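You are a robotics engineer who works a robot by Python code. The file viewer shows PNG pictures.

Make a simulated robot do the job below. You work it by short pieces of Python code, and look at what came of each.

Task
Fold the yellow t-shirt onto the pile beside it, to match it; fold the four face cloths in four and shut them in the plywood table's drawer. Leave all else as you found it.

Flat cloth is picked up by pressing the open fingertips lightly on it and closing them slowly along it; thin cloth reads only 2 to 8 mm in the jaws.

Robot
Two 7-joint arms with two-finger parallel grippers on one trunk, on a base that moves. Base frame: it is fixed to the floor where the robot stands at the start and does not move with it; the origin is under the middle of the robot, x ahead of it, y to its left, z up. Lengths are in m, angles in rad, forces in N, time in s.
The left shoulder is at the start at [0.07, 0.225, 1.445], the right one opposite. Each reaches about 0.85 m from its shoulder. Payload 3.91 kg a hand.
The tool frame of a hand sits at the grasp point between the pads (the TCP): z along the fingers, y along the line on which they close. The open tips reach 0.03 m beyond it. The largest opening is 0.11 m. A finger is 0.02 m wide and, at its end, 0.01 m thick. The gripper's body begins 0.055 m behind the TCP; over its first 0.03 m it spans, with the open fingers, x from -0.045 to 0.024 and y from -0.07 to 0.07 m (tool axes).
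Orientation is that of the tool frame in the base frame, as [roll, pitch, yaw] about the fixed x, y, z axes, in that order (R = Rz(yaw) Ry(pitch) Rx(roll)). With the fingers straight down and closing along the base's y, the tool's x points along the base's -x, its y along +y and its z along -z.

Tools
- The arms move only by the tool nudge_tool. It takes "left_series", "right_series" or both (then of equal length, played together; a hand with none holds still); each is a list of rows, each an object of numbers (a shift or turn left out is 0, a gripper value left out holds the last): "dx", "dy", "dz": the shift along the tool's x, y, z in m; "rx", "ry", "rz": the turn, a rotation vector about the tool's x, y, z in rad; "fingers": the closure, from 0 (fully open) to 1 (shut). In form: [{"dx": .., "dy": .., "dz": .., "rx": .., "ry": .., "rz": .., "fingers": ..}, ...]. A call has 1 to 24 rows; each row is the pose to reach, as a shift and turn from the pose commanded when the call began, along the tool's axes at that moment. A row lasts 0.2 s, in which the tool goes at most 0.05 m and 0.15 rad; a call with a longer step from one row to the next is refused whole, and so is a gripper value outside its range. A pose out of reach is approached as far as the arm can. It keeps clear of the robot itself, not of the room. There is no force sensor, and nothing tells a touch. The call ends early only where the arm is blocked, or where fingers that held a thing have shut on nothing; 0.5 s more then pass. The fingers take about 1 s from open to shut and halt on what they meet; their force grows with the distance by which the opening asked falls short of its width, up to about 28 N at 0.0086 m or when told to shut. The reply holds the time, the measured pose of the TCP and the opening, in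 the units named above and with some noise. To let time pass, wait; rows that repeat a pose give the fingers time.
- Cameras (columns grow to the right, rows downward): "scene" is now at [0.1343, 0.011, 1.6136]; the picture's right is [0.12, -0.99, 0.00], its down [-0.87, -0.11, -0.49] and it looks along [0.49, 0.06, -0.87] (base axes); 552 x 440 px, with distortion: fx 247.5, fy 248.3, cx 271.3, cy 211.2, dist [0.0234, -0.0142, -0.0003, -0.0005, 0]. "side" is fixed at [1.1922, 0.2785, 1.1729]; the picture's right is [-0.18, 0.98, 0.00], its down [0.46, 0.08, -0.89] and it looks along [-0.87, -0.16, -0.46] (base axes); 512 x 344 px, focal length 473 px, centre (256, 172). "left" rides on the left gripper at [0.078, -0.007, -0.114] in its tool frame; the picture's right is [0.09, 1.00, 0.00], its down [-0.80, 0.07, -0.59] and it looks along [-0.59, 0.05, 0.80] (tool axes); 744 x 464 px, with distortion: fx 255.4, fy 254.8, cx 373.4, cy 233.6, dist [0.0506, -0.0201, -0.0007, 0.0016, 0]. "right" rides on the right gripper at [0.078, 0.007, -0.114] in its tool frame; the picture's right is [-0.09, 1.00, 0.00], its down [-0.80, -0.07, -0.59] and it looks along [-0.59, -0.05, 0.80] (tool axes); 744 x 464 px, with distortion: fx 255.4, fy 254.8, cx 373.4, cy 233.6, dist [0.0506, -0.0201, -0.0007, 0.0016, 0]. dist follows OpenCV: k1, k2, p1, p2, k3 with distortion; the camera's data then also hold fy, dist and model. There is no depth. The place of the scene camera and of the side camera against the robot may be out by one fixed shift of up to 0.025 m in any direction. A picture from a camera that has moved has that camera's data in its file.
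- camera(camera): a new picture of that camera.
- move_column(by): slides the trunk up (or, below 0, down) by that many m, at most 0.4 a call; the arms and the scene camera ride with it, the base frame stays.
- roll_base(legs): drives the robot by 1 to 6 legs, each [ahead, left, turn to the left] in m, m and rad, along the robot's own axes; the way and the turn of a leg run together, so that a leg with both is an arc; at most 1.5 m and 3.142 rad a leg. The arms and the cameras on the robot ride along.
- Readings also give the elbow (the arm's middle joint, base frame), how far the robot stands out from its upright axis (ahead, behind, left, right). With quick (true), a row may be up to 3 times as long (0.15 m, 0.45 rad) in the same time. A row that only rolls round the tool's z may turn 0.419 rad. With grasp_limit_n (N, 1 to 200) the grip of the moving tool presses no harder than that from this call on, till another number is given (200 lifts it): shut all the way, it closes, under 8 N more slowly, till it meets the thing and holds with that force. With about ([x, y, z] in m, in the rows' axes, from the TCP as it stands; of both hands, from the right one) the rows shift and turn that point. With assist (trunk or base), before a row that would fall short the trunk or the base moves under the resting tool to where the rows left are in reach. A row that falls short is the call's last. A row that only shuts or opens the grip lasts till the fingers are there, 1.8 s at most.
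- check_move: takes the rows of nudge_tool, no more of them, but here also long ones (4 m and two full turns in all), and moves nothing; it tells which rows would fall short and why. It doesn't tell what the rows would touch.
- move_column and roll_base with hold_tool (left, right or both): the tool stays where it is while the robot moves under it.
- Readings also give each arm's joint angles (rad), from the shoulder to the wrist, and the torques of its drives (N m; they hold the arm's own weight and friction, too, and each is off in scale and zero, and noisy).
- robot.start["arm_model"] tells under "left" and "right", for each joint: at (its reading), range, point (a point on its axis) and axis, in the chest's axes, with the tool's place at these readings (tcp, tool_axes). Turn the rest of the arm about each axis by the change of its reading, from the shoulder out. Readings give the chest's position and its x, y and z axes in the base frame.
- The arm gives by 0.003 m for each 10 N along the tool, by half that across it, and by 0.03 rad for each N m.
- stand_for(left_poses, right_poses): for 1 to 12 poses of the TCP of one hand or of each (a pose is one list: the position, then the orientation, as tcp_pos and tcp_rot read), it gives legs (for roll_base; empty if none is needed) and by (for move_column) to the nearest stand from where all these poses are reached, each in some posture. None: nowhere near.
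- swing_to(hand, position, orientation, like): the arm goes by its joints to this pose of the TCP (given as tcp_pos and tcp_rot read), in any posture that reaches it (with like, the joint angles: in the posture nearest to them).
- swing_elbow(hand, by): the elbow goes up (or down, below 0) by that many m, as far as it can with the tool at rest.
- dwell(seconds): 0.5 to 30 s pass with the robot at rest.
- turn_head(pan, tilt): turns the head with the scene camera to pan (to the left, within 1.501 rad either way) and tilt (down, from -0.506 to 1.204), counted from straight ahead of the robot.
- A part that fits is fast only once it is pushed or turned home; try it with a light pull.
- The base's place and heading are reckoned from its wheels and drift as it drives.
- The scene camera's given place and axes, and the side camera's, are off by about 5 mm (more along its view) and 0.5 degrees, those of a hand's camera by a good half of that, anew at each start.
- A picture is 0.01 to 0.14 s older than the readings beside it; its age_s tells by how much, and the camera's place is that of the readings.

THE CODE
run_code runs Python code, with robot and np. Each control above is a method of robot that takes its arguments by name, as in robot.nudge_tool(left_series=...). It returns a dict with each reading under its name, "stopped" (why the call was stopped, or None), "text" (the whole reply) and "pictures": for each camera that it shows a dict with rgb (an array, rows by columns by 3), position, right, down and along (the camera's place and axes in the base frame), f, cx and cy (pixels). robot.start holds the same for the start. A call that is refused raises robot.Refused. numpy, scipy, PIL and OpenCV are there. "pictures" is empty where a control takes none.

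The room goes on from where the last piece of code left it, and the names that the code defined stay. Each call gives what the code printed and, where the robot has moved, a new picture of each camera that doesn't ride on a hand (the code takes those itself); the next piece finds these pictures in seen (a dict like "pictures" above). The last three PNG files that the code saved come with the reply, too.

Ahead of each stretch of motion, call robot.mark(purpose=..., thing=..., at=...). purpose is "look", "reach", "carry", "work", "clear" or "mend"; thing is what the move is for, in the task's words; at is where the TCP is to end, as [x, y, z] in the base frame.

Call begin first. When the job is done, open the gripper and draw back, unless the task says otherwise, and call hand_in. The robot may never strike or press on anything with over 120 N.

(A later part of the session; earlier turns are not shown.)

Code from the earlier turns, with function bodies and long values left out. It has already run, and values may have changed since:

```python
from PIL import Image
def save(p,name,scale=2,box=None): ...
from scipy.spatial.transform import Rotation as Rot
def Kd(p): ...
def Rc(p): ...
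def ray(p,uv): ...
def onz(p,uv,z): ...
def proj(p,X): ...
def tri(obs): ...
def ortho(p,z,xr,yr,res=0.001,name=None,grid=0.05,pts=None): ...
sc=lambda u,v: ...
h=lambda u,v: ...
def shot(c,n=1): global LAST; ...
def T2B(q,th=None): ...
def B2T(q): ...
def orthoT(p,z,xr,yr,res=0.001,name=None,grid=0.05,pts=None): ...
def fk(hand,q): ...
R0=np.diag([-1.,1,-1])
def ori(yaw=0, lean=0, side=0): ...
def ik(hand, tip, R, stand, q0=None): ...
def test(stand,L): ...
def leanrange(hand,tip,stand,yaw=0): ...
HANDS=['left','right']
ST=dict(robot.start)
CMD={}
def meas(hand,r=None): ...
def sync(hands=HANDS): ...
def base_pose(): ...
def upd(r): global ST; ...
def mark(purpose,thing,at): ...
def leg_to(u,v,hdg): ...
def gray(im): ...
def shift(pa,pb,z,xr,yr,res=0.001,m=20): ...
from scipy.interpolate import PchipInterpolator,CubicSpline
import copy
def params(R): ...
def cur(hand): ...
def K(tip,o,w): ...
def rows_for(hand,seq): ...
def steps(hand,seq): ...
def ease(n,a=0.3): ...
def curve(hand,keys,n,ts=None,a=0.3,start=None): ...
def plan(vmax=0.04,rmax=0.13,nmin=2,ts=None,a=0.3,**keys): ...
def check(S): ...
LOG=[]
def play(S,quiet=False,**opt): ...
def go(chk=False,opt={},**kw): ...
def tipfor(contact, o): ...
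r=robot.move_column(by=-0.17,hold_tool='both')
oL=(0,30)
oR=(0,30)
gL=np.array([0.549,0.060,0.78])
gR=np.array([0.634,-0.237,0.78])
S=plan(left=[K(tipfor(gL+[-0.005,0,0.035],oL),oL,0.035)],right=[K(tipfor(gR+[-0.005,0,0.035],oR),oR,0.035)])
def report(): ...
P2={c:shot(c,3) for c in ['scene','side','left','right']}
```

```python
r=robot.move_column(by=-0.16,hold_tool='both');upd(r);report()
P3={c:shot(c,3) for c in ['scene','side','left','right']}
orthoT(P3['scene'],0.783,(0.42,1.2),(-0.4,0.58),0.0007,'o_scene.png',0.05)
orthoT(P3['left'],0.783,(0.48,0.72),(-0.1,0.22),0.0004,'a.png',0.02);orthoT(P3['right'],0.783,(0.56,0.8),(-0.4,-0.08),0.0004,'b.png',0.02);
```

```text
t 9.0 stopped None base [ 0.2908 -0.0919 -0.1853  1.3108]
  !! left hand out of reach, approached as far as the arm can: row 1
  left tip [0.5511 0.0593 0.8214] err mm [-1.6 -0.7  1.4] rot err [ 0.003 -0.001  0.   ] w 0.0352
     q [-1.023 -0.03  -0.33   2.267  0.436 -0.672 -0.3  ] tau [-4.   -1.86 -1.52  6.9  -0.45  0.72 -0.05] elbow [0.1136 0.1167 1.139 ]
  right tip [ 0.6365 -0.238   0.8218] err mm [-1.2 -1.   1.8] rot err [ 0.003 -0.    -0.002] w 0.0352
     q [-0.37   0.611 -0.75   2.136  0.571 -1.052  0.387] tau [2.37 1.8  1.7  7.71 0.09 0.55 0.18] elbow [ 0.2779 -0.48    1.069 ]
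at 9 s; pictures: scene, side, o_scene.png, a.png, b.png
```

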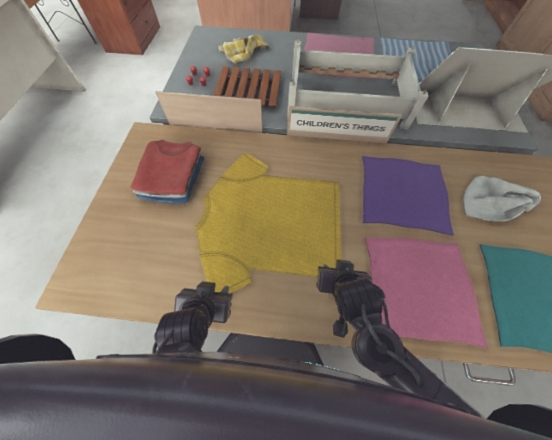

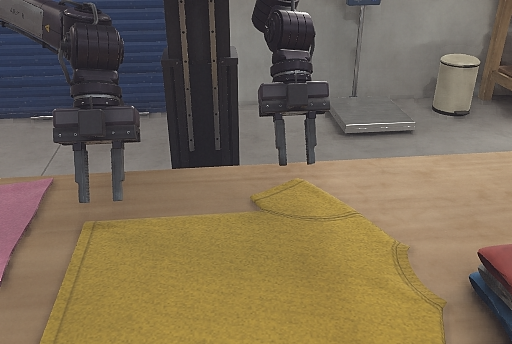

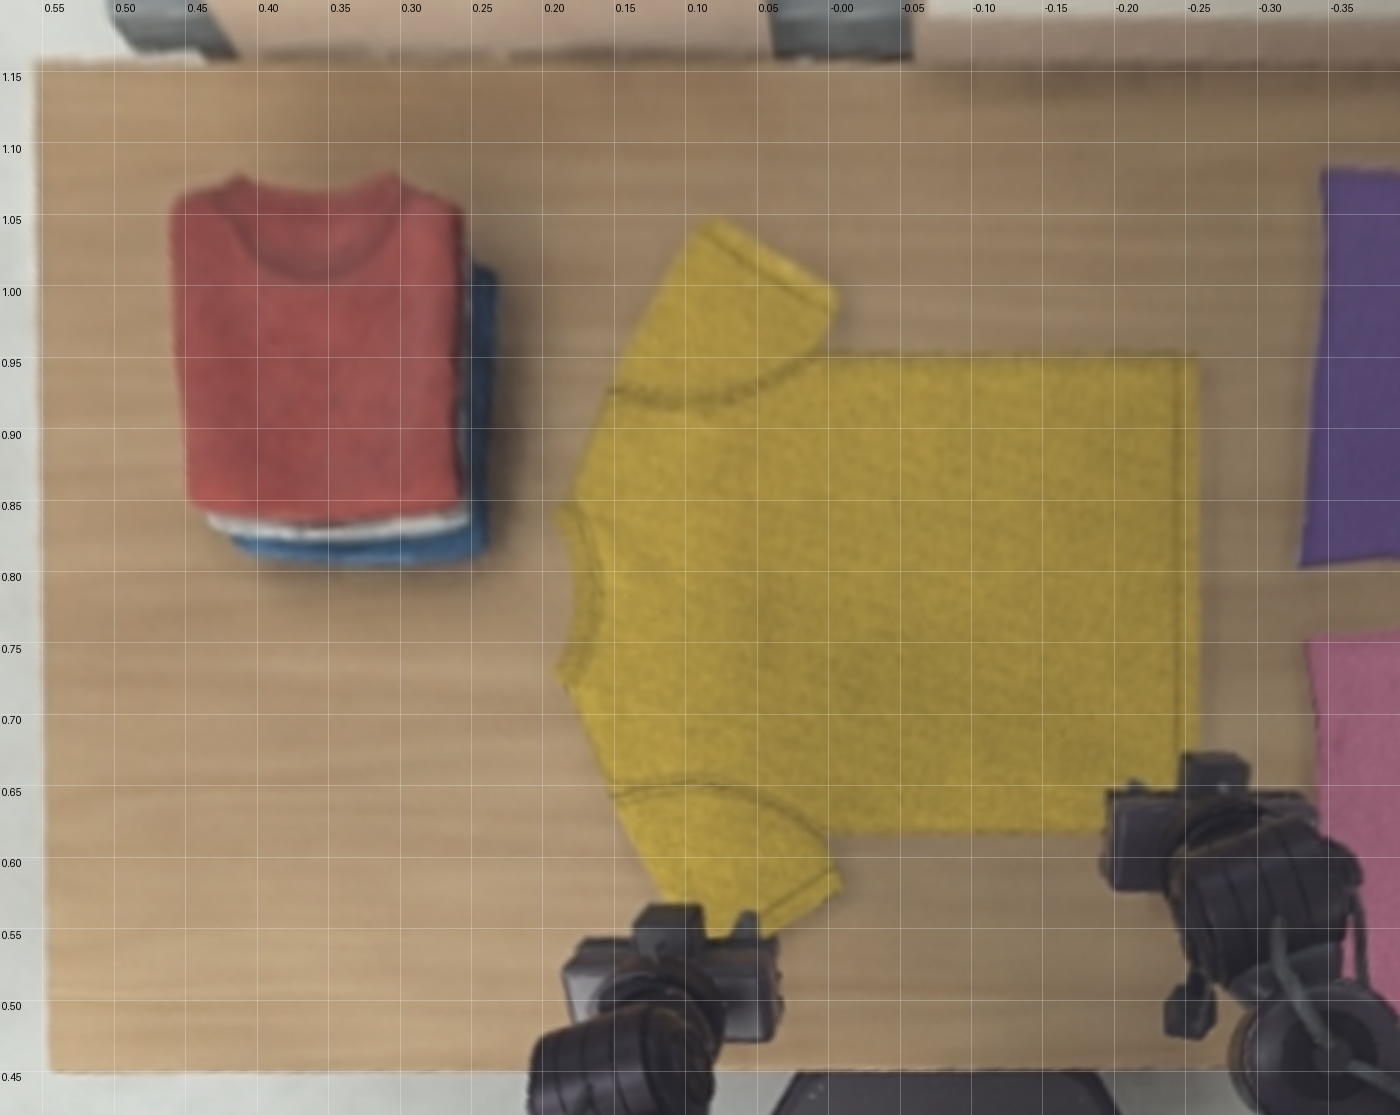

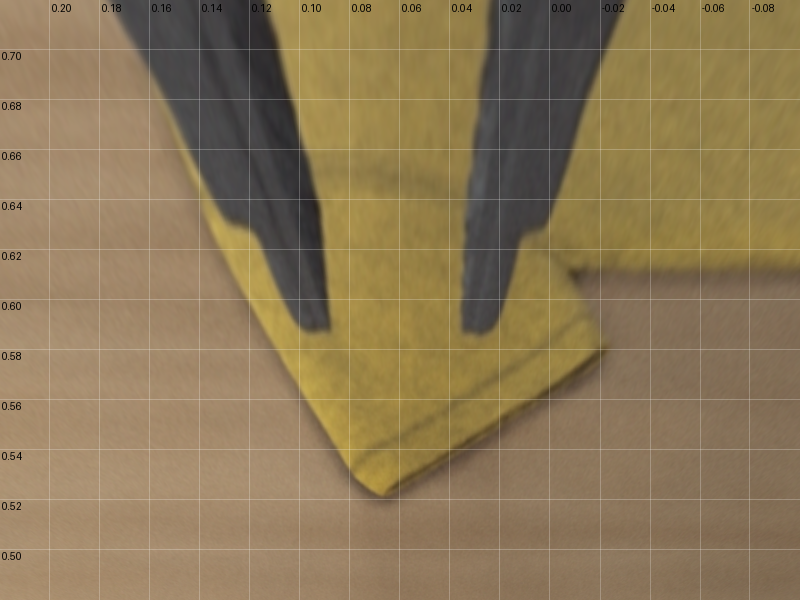

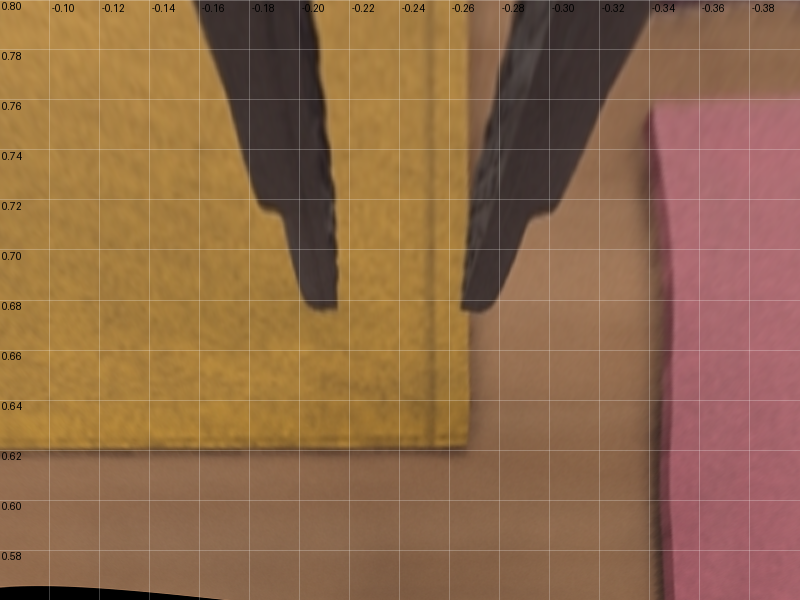

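```python
for ln in (-10,-20):
    check(plan(left=[K((0.69,0.06,0.89),(0,5),0),K((0.826,0.06,0.795),(0,ln),0)],right=[K((0.69,-0.22,0.83),(0,5),0),K((0.742,-0.22,0.795),(0,ln),0)]))
gL=np.array([0.549,0.059,0.7785]);gR=np.array([0.633,-0.2365,0.7785])
mark('reach','yellow t-shirt',(0.54,0.059,0.81))
S=plan(left=[K(tipfor(gL,oL),oL,0.035)],right=[K(tipfor(gR,oR),oR,0.035)],nmin=5,a=0.45)
play(S)
def low(hd):
    t,R=meas(hd);return t[2]-0.01*abs(R[2,0])
print(low('left'),low('right'))
P4={c:shot(c,2) for c in ['left','right']}
save(P4['left'],'left.png',4,(250,100,500,290));save(P4['right'],'right.png',4,(250,100,500,290))
```

```text
check: left hand would fall short: row 6, 7, 8, 9, 10, 11 (row 6: the arm would meet the robot's body; short by 0.035 m and 0.087 rad; another posture of the arm reaches the last pose; with assist the robot looks for a place from which the rows are in reach)
check: left hand would fall short: row 6, 7, 8, 9, 10, 11 (row 6: the arm would meet the robot's body; short by 0.035 m and 0.105 rad; another posture of the arm reaches the last pose; with assist the robot looks for a place from which the rows are in reach)
right hand would fall short: row 8, 9, 10, 11 (row 8: the arm would meet the robot's body; short by 0.007 m and 0.035 rad; another posture of the arm reaches the last pose; with assist the robot looks for a place from which the rows are in reach)
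t 10.6 stopped None base [ 0.2908 -0.0919 -0.1853  1.311 ]
  left tip [0.556  0.0582 0.7871] err mm [-1.6 -0.8  3.6] rot err [ 0.    -0.007  0.003] w 0.0352
     q [-0.96  -0.031 -0.288  2.145  0.365 -0.628 -0.22 ] tau [-5.23 -1.08 -0.6   4.83 -0.01  0.09 -0.1 ] elbow [0.1252 0.1174 1.123 ]
  right tip [ 0.6405 -0.2374  0.787 ] err mm [-1.2 -0.9  3.5] rot err [ 0.003 -0.005 -0.002] w 0.0351
     q [-0.372  0.56  -0.726  2.018  0.492 -0.965  0.433] tau [0.82 3.29 1.67 6.42 0.05 0.01 0.17] elbow [ 0.2751 -0.4677  1.062 ]
0.78206701001696 0.7819540991572816
at 11 s; pictures: scene, side, left.png, right.png
```

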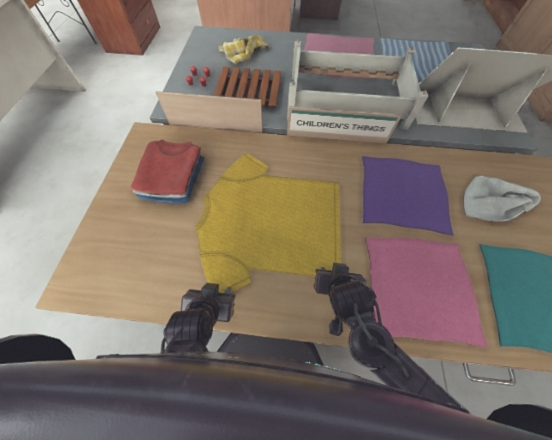

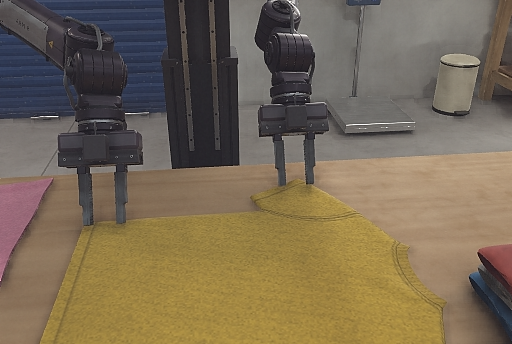

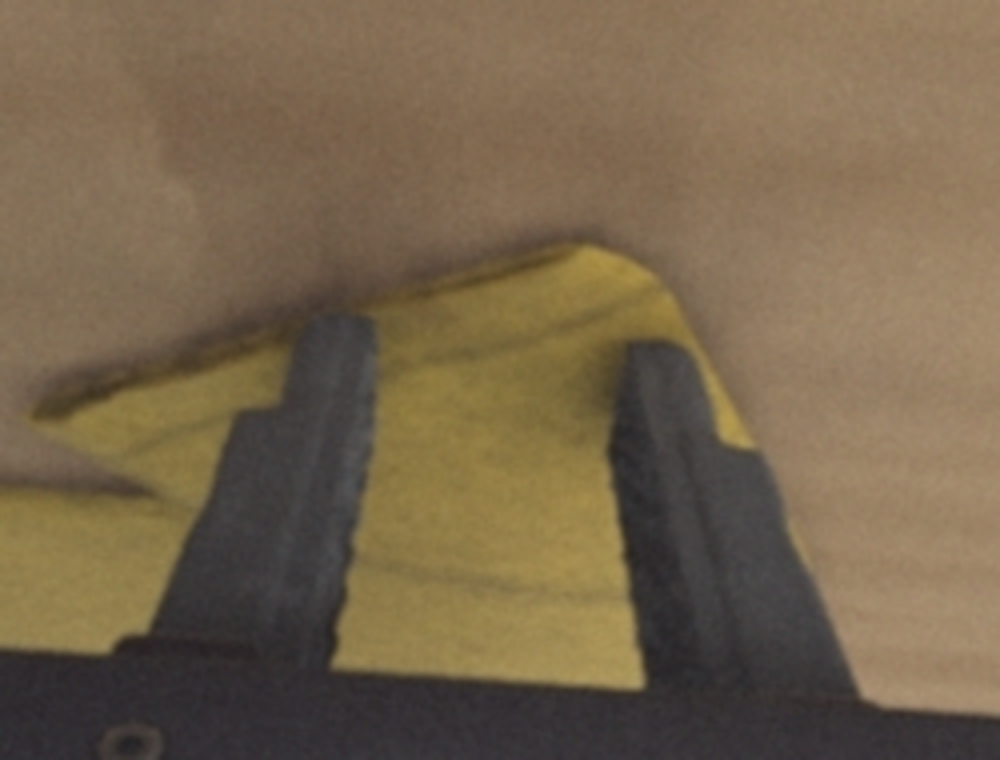

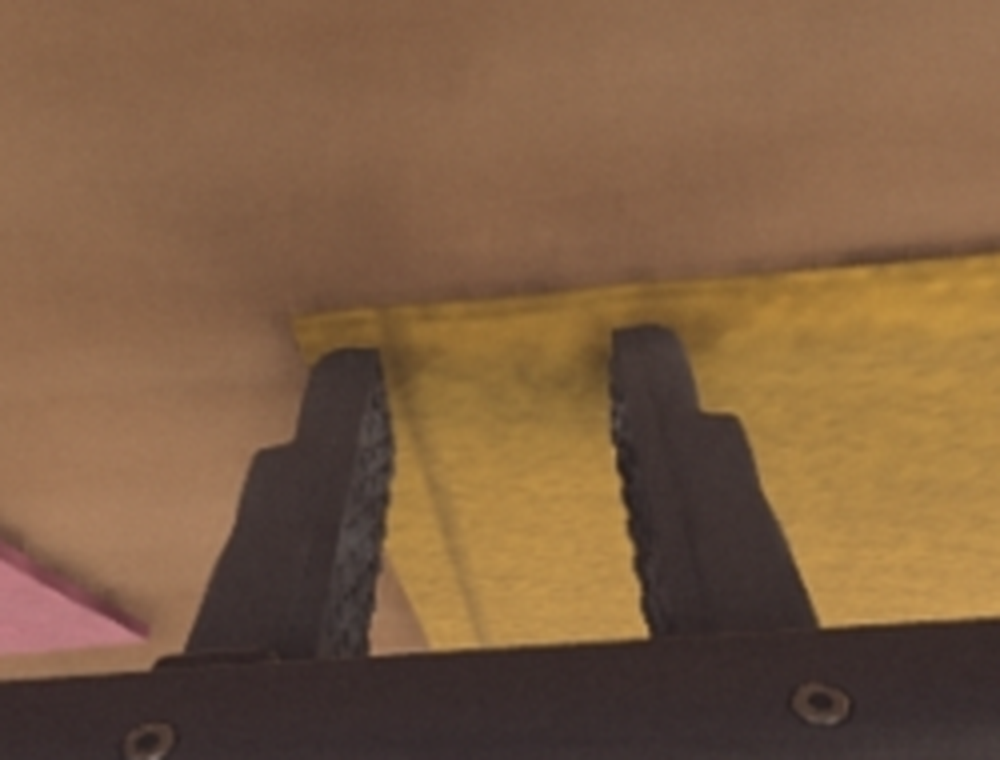

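```python
def arc(hand,p0,p1,h,l0,l1,n,w=0.0,yaw=(0,0),lp=1.0,a=0.3,side=(0,0)):
    # contact-point arc from p0 to p1 with height h; lean from l0 to l1
    out=[]
    for s in ease(n,a):
        ang=np.pi*s;f=(1-np.cos(ang))/2
        p=np.array(p0)*(1-f)+np.array(p1)*f+[0,0,h*np.sin(ang)]
        g=s**lp
        o=(yaw[0]+(yaw[1]-yaw[0])*g,l0+(l1-l0)*g,side[0]+(side[1]-side[0])*g)
        out.append(K(p,o,w))
    return out
tl=CMD['left'][0];tr=CMD['right'][0]
for l1,lp,h in [(0,1.5,0.1),(-10,2,0.1),(-15,2.5,0.09),(-20,3,0.09)]:
    S=dict(left=arc('left',tl,(0.825,0.059,0.795),h,30,l1,16,0.035,lp=lp),right=arc('right',tr,(0.742,-0.22,0.793),h*0.45,30,l1,16,0.035,lp=lp))
    print(l1,lp,h);check(S)
```

```text
0 1.5 0.1
check: every row is in reach
-10 2 0.1
check: every row is in reach
-15 2.5 0.09
check: every row is in reach
-20 3 0.09
check: every row is in reach
at 11 s; pictures: scene, side
```

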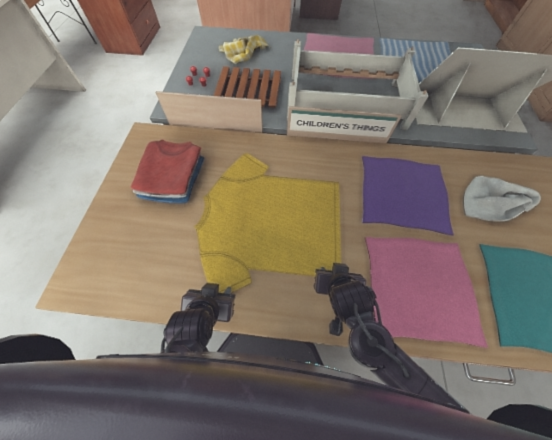

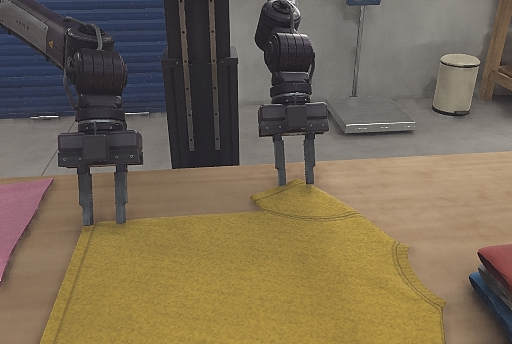

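```python
def closing(hand,shift=(0,0,0),w1=0.0,step=0.005,n=None,hold=2,lag=1):
    c=cur(hand);w0=c[6]
    n=n or int(round((w0-0.005)/step))
    ws=list(np.linspace(w0,0.005,n+1)[1:-1])+[w1]
    out=[]
    for i in range(n+hold):
        k=c.copy();k[6]=ws[min(i,n-1)]
        f=np.clip((i+1-lag)/n,0,1);k[:3]+=f*np.array(shift)
        out.append(k)
    return out
mark('work','yellow t-shirt',(0.54,0.059,0.81))
S=dict(left=closing('left'),right=closing('right',(0,0.015,0)))
print(np.array(S['right']))
play(S)
def hv(box=(220,80,530,290),sc_=3.5,n=2):
    Q={c:shot(c,n) for c in ['left','right']}
    ims=[Image.fromarray(Q[c]['rgb']).rotate(180).crop((744-box[2],464-box[3],744-box[0],464-box[1])) for c in ['left','right']]
    w,h_=ims[0].size
    I=Image.new('RGB',(2*w+4,h_));I.paste(ims[0],(0,0));I.paste(ims[1],(w+4,0))
    I.resize((int(I.width*sc_),int(I.height*sc_)),Image.LANCZOS).save('hands.png')
    return Q
Q=hv(sc_=2.6)
save(shot('side',2),'side.png',4,(40,130,400,280))
```

```text
[[ 0.6417 -0.2365  0.7835  0.     30.      0.      0.03  ]
 [ 0.6417 -0.234   0.7835  0.     30.      0.      0.025 ]
 [ 0.6417 -0.2315  0.7835  0.     30.      0.      0.02  ]
 [ 0.6417 -0.229   0.7835  0.     30.      0.      0.015 ]
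 [ 0.6417 -0.2265  0.7835  0.     30.      0.      0.01  ]
 [ 0.6417 -0.224   0.7835  0.     30.      0.      0.    ]
 [ 0.6417 -0.2215  0.7835  0.     30.      0.      0.    ]
 [ 0.6417 -0.2215  0.7835  0.     30.      0.      0.    ]]
t 13.0 stopped None base [ 0.2908 -0.0919 -0.1853  1.3108]
  left tip [0.5561 0.0572 0.7871] err mm [-1.6 -1.8  3.6] rot err [ 0.    -0.005  0.004] w 0.004
     q [-0.96  -0.033 -0.291  2.147  0.37  -0.628 -0.223] tau [-5.91 -1.42 -0.87  4.97  0.12 -0.05 -0.13] elbow [0.125  0.1165 1.123 ]
  right tip [ 0.6407 -0.2233  0.787 ] err mm [-0.9 -1.8  3.5] rot err [ 0.    -0.005 -0.001] w 0.0036
     q [-0.33   0.536 -0.794  1.998  0.578 -0.979  0.384] tau [ 1.21  1.16 -0.12  5.76 -0.27  0.02  0.14] elbow [ 0.2837 -0.4598  1.055 ]
at 13 s; pictures: scene, side, hands.png, side.png
```

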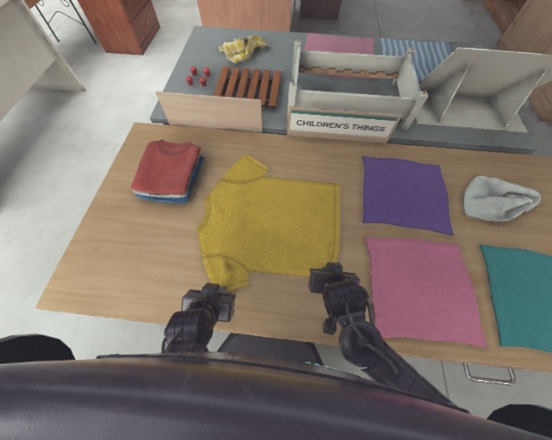

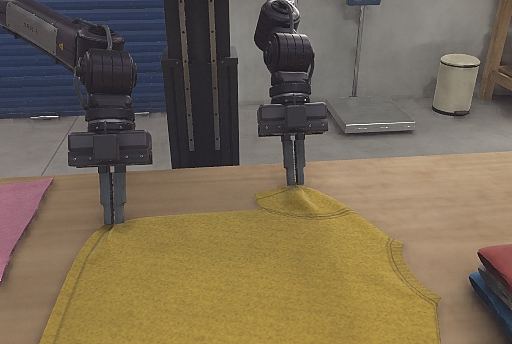

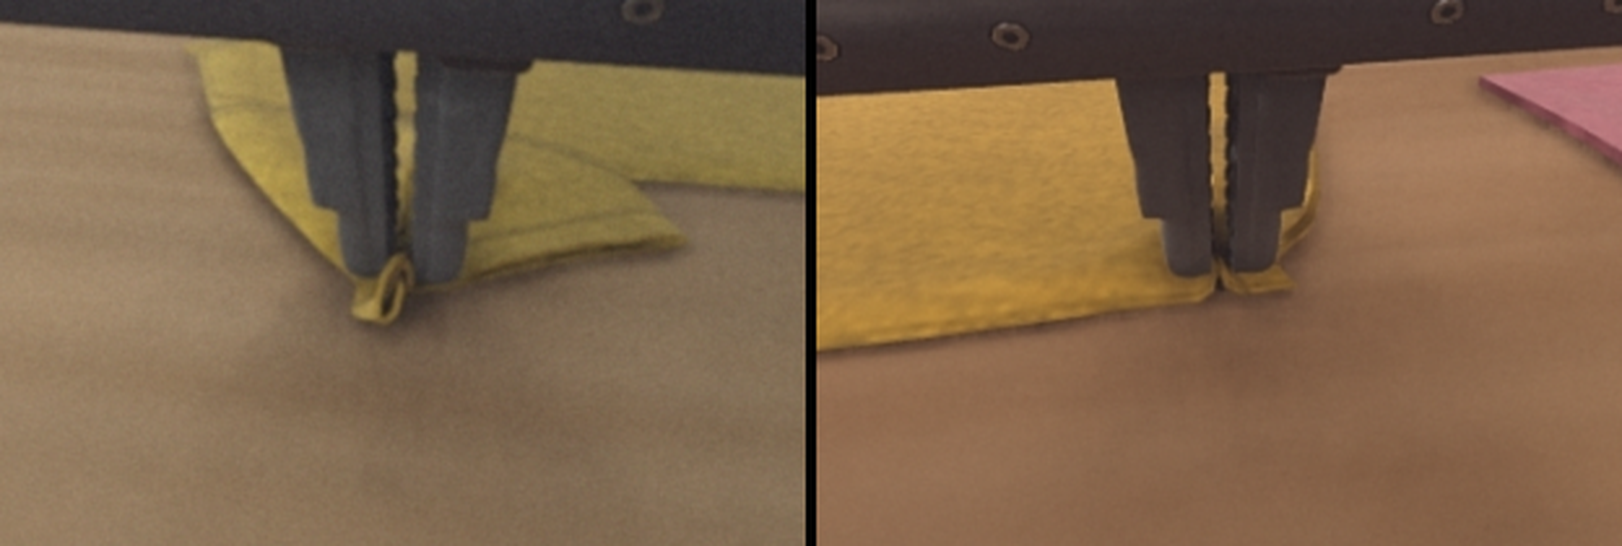

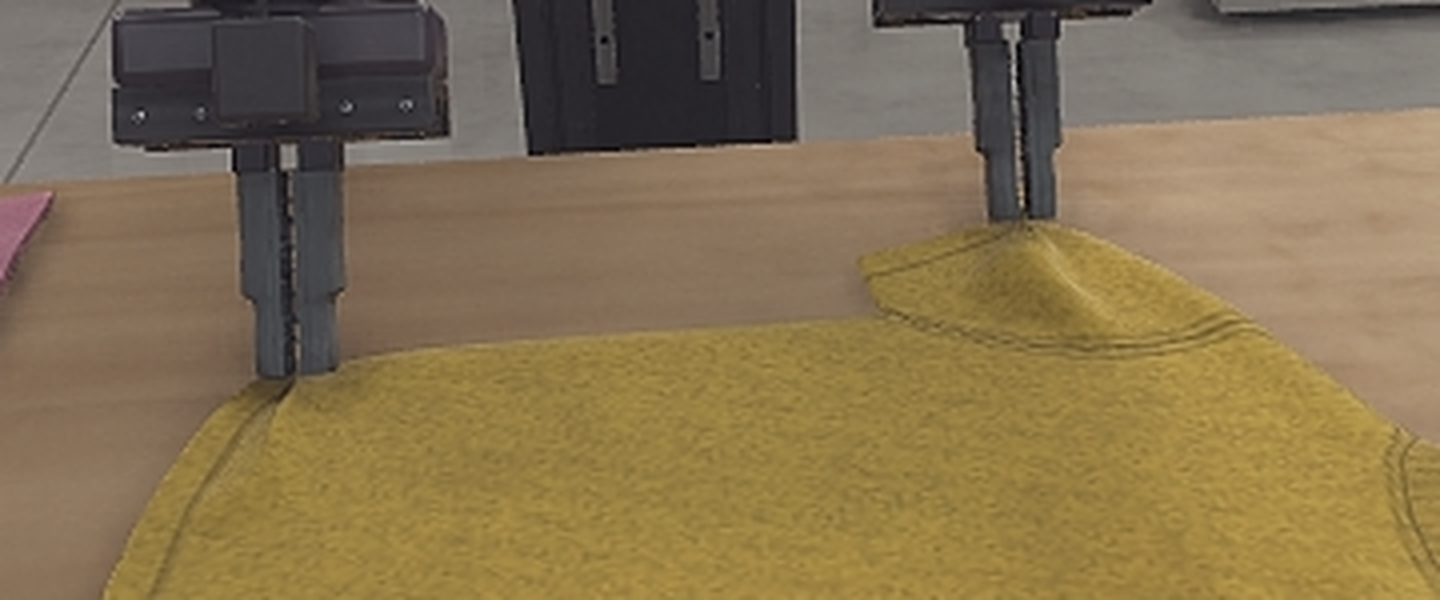

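```python
tl=CMD['left'][0];tr=CMD['right'][0]
S=dict(left=arc('left',tl,(0.812,0.057,0.800),0.095,30,-15,20,0.0,lp=2.3),right=arc('right',tr,(0.738,-0.2235,0.798),0.04,30,-15,20,0.0,lp=2.3))
print(steps('left',S['left']),steps('right',S['right']));c=check(S)
assert 'every row' in c['text']
mark('work','yellow t-shirt',(0.82,0.057,0.829))
play(S)
Q=hv(sc_=2.6)
save(shot('side',2),'side.png',3)
orthoT(shot('scene',2),0.785,(0.5,1.1),(-0.36,0.28),0.0007,'o_scene.png',0.05);
```

```text
(np.float64(0.027256891926959653), np.float64(0.07302885331651629)) (np.float64(0.011308803534790484), np.float64(0.07302885331651629))
check: every row is in reach
STOPPED stopped in row 18 (left hand): the arm was blocked (arm near the robot's body); the commanded pose is now the measured one
t: 21.4
left_tcp_pos: [0.749, 0.2788, 0.8713]
left_tcp_rot: [3.14, -0.033, -2.859]
left_gripper_width: 0.004
left_joint angles: [0.239, -0.084, -0.042, 1.485, -0.365, -1.77, 0.422]
left_joint torques: [12.76, -1.94, -0.65, 7.36, -0.01, 0.16, -0.06]
left_elbow: [0.402, 0.227, 1.025]
right_tcp_pos: [0.7654, -0.0094, 0.8462]
right_tcp_rot: [3.136, -0.03, -2.859]
right_gripper_width: 0.0032
right_joint angles: [1.011, 0.548, -1.44, 1.482, -1.36, -0.429, 2.424]
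right_joint torques: [15.19, 0.35, 7.11, 2.95, -0.01, 0.14, 0.09]
right_elbow: [0.689, -0.277, 1.172]
left joints allow a turn about the tool's z of: [0.0, -3.84]
right joints allow a turn about the tool's z of: [0.524, -5.934]
trunk travel left (down, up): [-0.806, 0.134]
robot x, y, heading: [0.3048, -0.0062, 0.283]
stands out: [0.56, 0.26, 0.28, 0.44]
chest position: [0.3064, -0.0089, 1.3107]
chest axes: [[0.961, 0.2766, -0.0024], [-0.2766, 0.961, 0.0008], [0.0026, -0.0001, 1.0]]
head pan, tilt: [0.12, 1.056]
stopped in row 18 (left hand): the arm was blocked (arm near the robot's body); the commanded pose is now the measured one
t 21.4 stopped stopped in row 18 (left hand): the arm was blocked (arm near the robot's body); the commanded pose is now the measured one base [ 0.2906 -0.092  -0.1853  1.3107]
  !! stopped in row 18 (left hand): the arm was blocked (arm near the robot's body); the commanded pose is now the measured one
  left tip [0.7963 0.056  0.8413] err mm [-15.7  -1.   41.3] rot err [ 0.001 -0.229 -0.004] w 0.004
     q [ 0.239 -0.084 -0.042  1.485 -0.365 -1.77   0.422] tau [12.76 -1.94 -0.65  7.36 -0.01  0.16 -0.06] elbow [0.4497 0.1043 1.025 ]
  right tip [ 0.7307 -0.225   0.8162] err mm [-7.3 -1.5 18.2] rot err [ 0.005 -0.232 -0.004] w 0.0032
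     q [ 1.011  0.548 -1.44   1.482 -1.36  -0.429  2.424] tau [15.19  0.35  7.11  2.95 -0.01  0.14  0.09] elbow [ 0.5828 -0.4603  1.172 ]
at 22 s; pictures: scene, side, hands.png, side.png, o_scene.png
```

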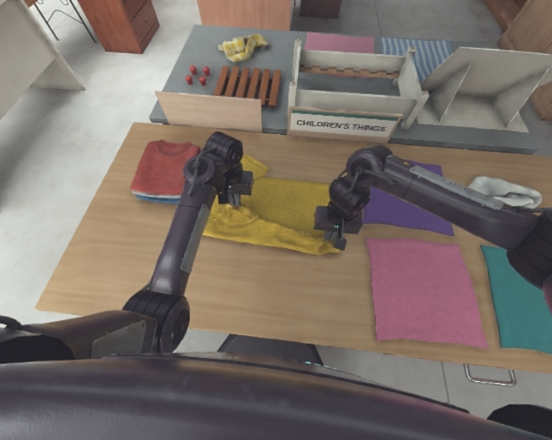

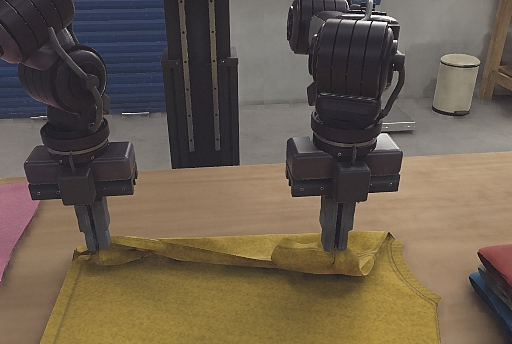

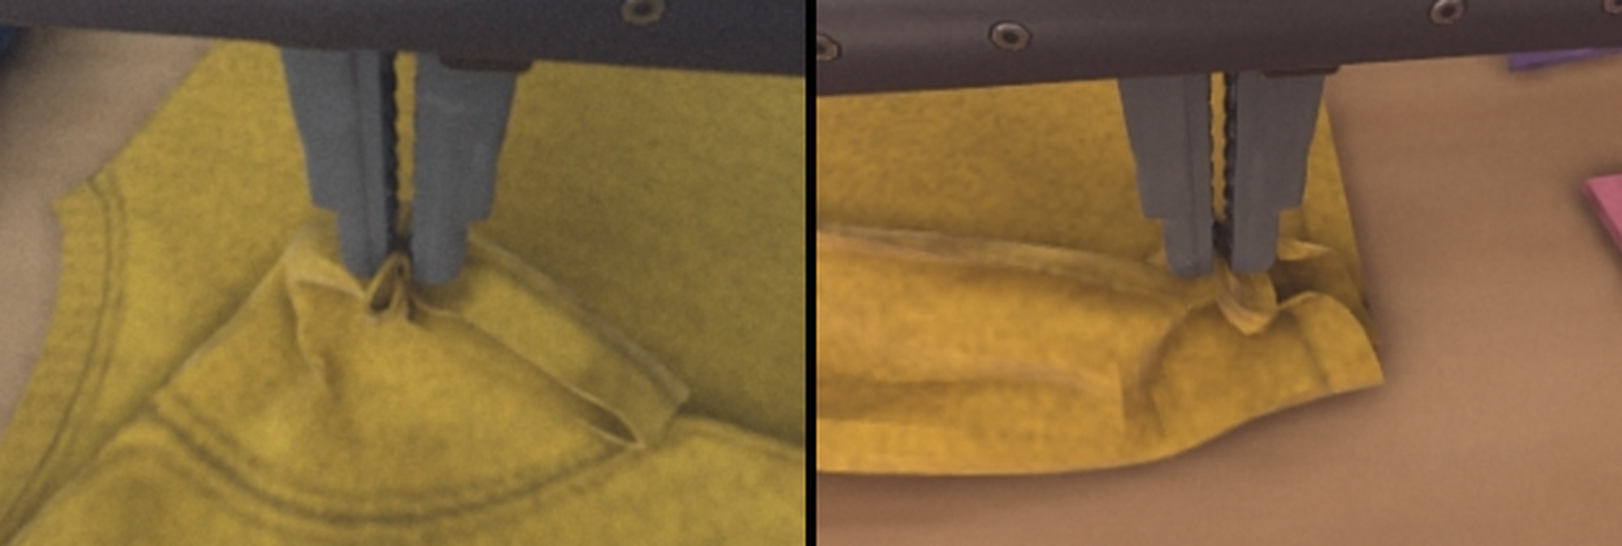

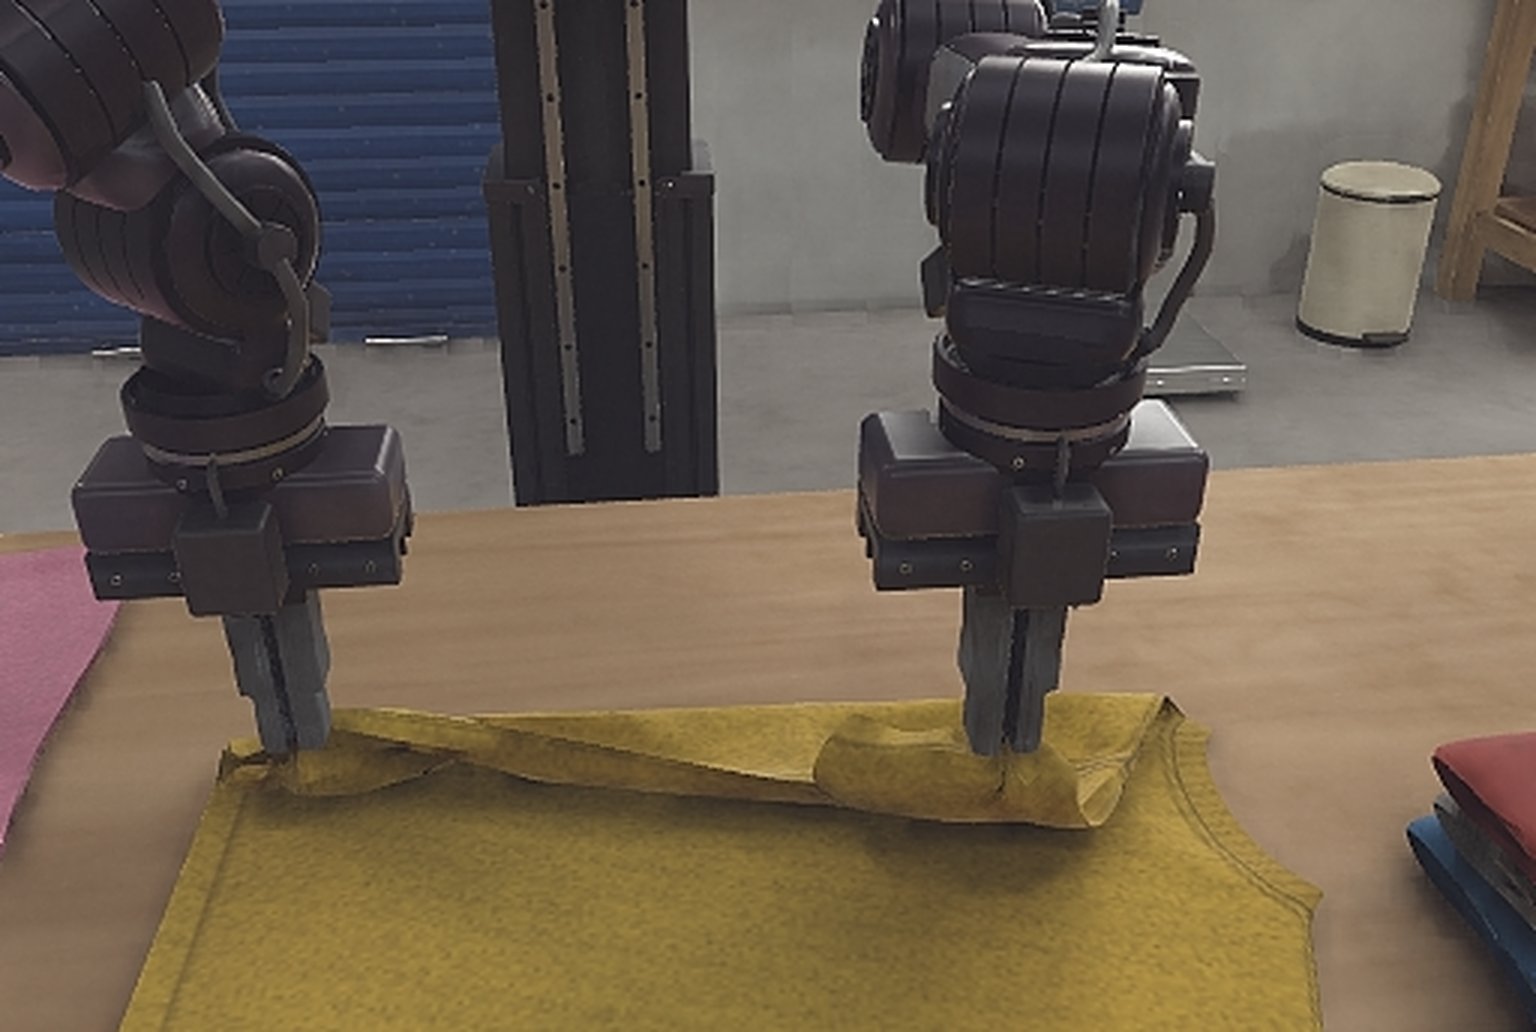

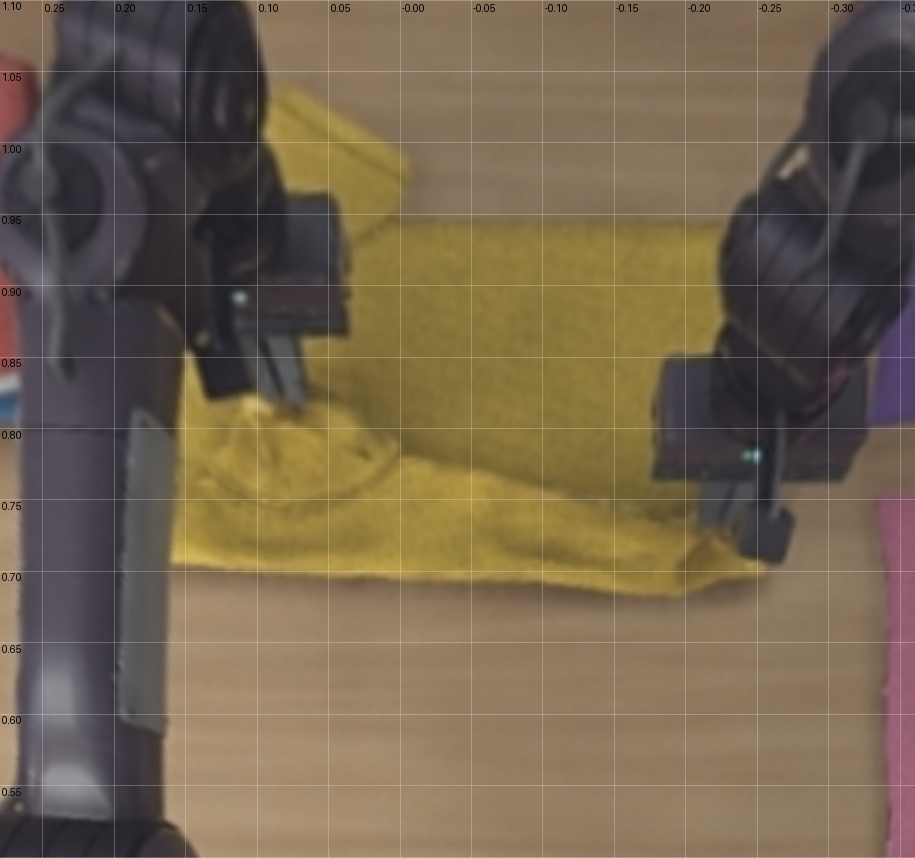

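```python
sync()
print(cur('left'),cur('right'))
def opening(hand,w1,shift=(0,0,0),n=4,hold=1,lag=1,start=None):
    c=cur(hand) if start is None else start.copy();out=[]
    ws=np.linspace(0.004,w1,n+1)[1:]
    for i in range(n+hold):
        k=c.copy();k[6]=ws[min(i,n-1)];k[:3]+=np.clip((i+1-lag)/n,0,1)*np.array(shift);out.append(k)
    return out
S=plan(left=[K((0.797,0.057,0.798),(0,0),0)],right=[K((0.731,-0.226,0.797),(0,0),0)],nmin=4)
S['left']+=opening('left',0.04,start=S['left'][-1]);S['right']+=opening('right',0.04,(0,-0.012,0),start=S['right'][-1])
c=check(S);assert 'every row' in c['text']
mark('work','yellow t-shirt',(0.797,0.057,0.828))
play(S)
Q=hv(sc_=2.6)
save(shot('side',2),'side.png',3)
```

```text
[ 0.7963  0.056   0.8413 -0.2086 -1.8908  0.0913  0.    ] [ 0.7307 -0.225   0.8162 -0.2086 -1.7189  0.3204  0.    ]
check: every row is in reach
t 29.1 stopped None base [ 0.2908 -0.0919 -0.1853  1.3108]
  left tip [0.7983 0.0569 0.7972] err mm [ 1.3 -0.1 -0.8] rot err [ 0.    -0.002 -0.004] w 0.0404
     q [ 0.213 -0.035 -0.087  1.403 -0.353 -1.614  0.447] tau [11.73 -2.35  0.1   7.64 -0.12  0.1  -0.09] elbow [0.4423 0.1179 1.022 ]
  right tip [ 0.7319 -0.2373  0.7965] err mm [ 0.9  0.7 -0.5] rot err [ 0.     0.004 -0.002] w 0.0406
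     q [ 1.023  0.581 -1.524  1.487 -1.255 -0.428  2.393] tau [14.78  1.16  7.07  3.2  -0.1   0.03  0.1 ] elbow [ 0.5802 -0.4689  1.175 ]
at 29 s; pictures: scene, side, hands.png, side.png
```

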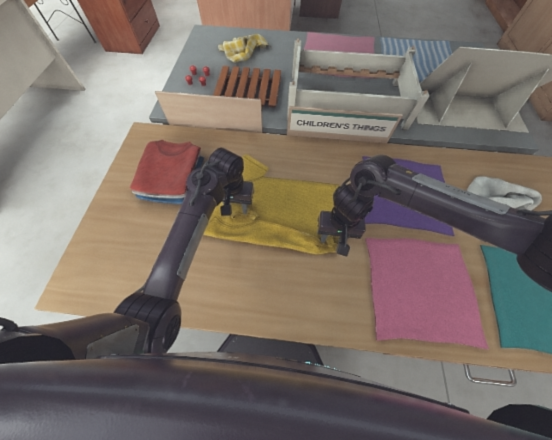

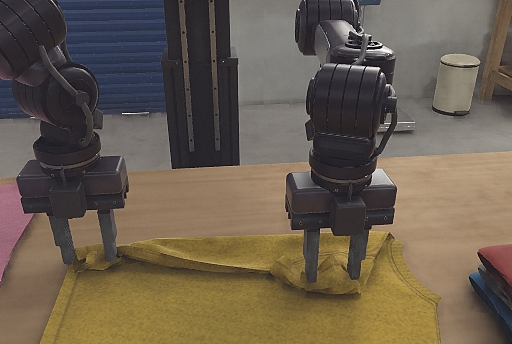

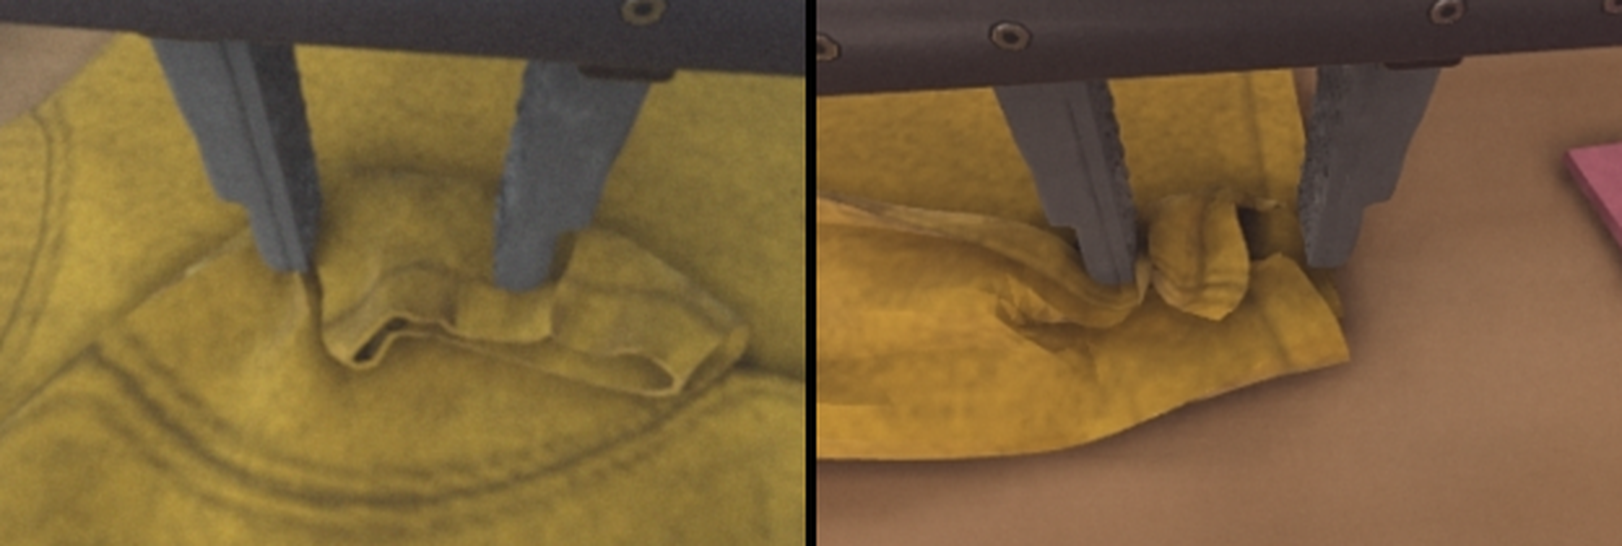

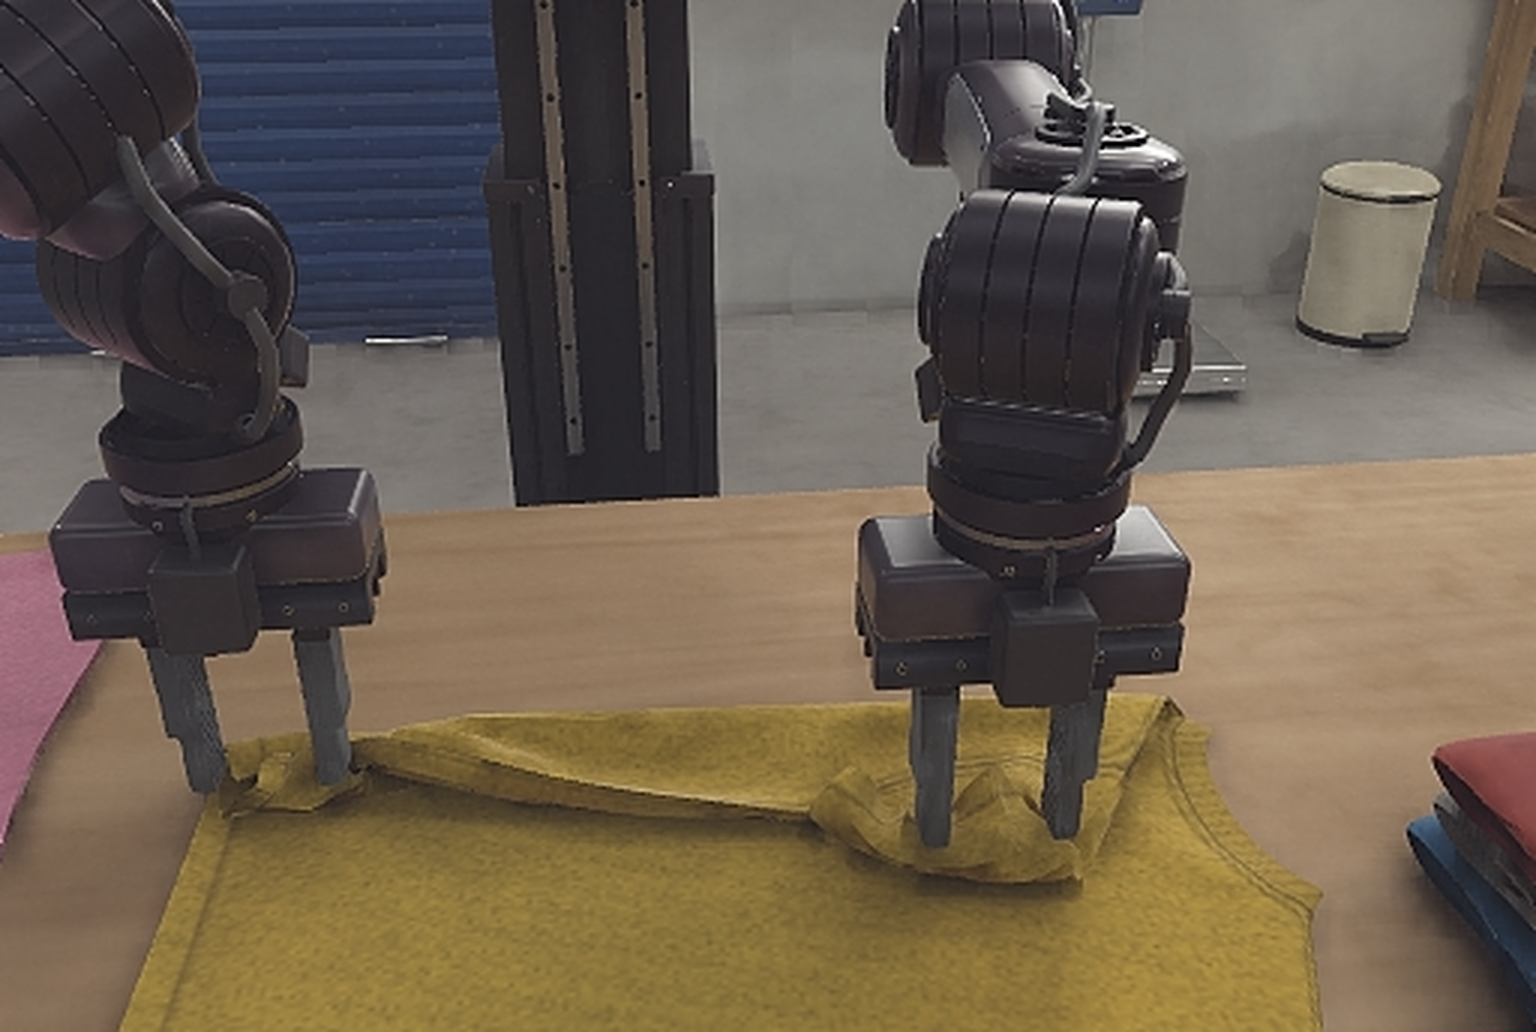

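```python
S=plan(left=[K((0.83,0.057,0.797),(0,5),0.04),K((0.865,0.057,0.81),(0,12),0.04),K((0.89,0.057,0.86),(0,20),0.04)],
       right=[K((0.76,-0.238,0.796),(0,5),0.04),K((0.79,-0.238,0.808),(0,12),0.04),K((0.82,-0.238,0.86),(0,20),0.04)],nmin=10,ts=[0,0.35,0.7,1])
c=check(S);assert 'every row' in c['text']
mark('clear','yellow t-shirt',(0.88,0.057,0.888))
play(S)
Q=hv(box=(150,0,600,290),sc_=1.8)
save(shot('side',2),'side.png',3)
orthoT(shot('scene',2),0.785,(0.5,1.1),(-0.36,0.28),0.0007,'o_scene.png',0.05);
```

```text
check: every row is in reach
t 32.3 stopped None base [ 0.2908 -0.0919 -0.1853  1.3107]
  left tip [0.8915 0.0569 0.8592] err mm [ 1.5 -0.1 -0.8] rot err [-0.     0.002  0.001] w 0.0404
     q [ 0.3    0.065 -0.199  1.457 -0.281 -1.388  0.485] tau [13.08 -1.82  1.25  7.8   0.09  0.45 -0.08] elbow [0.467  0.1451 1.03  ]
  right tip [ 0.8198 -0.2361  0.8589] err mm [-0.2  1.9 -1.1] rot err [ 0.002  0.005 -0.001] w 0.0406
     q [ 1.108  0.658 -1.511  1.618 -1.086 -0.632  2.344] tau [15.5   1.9   8.5   2.98  0.24 -0.25  0.17] elbow [ 0.5796 -0.4885  1.201 ]
at 32 s; pictures: scene, side, hands.png, side.png, o_scene.png
```

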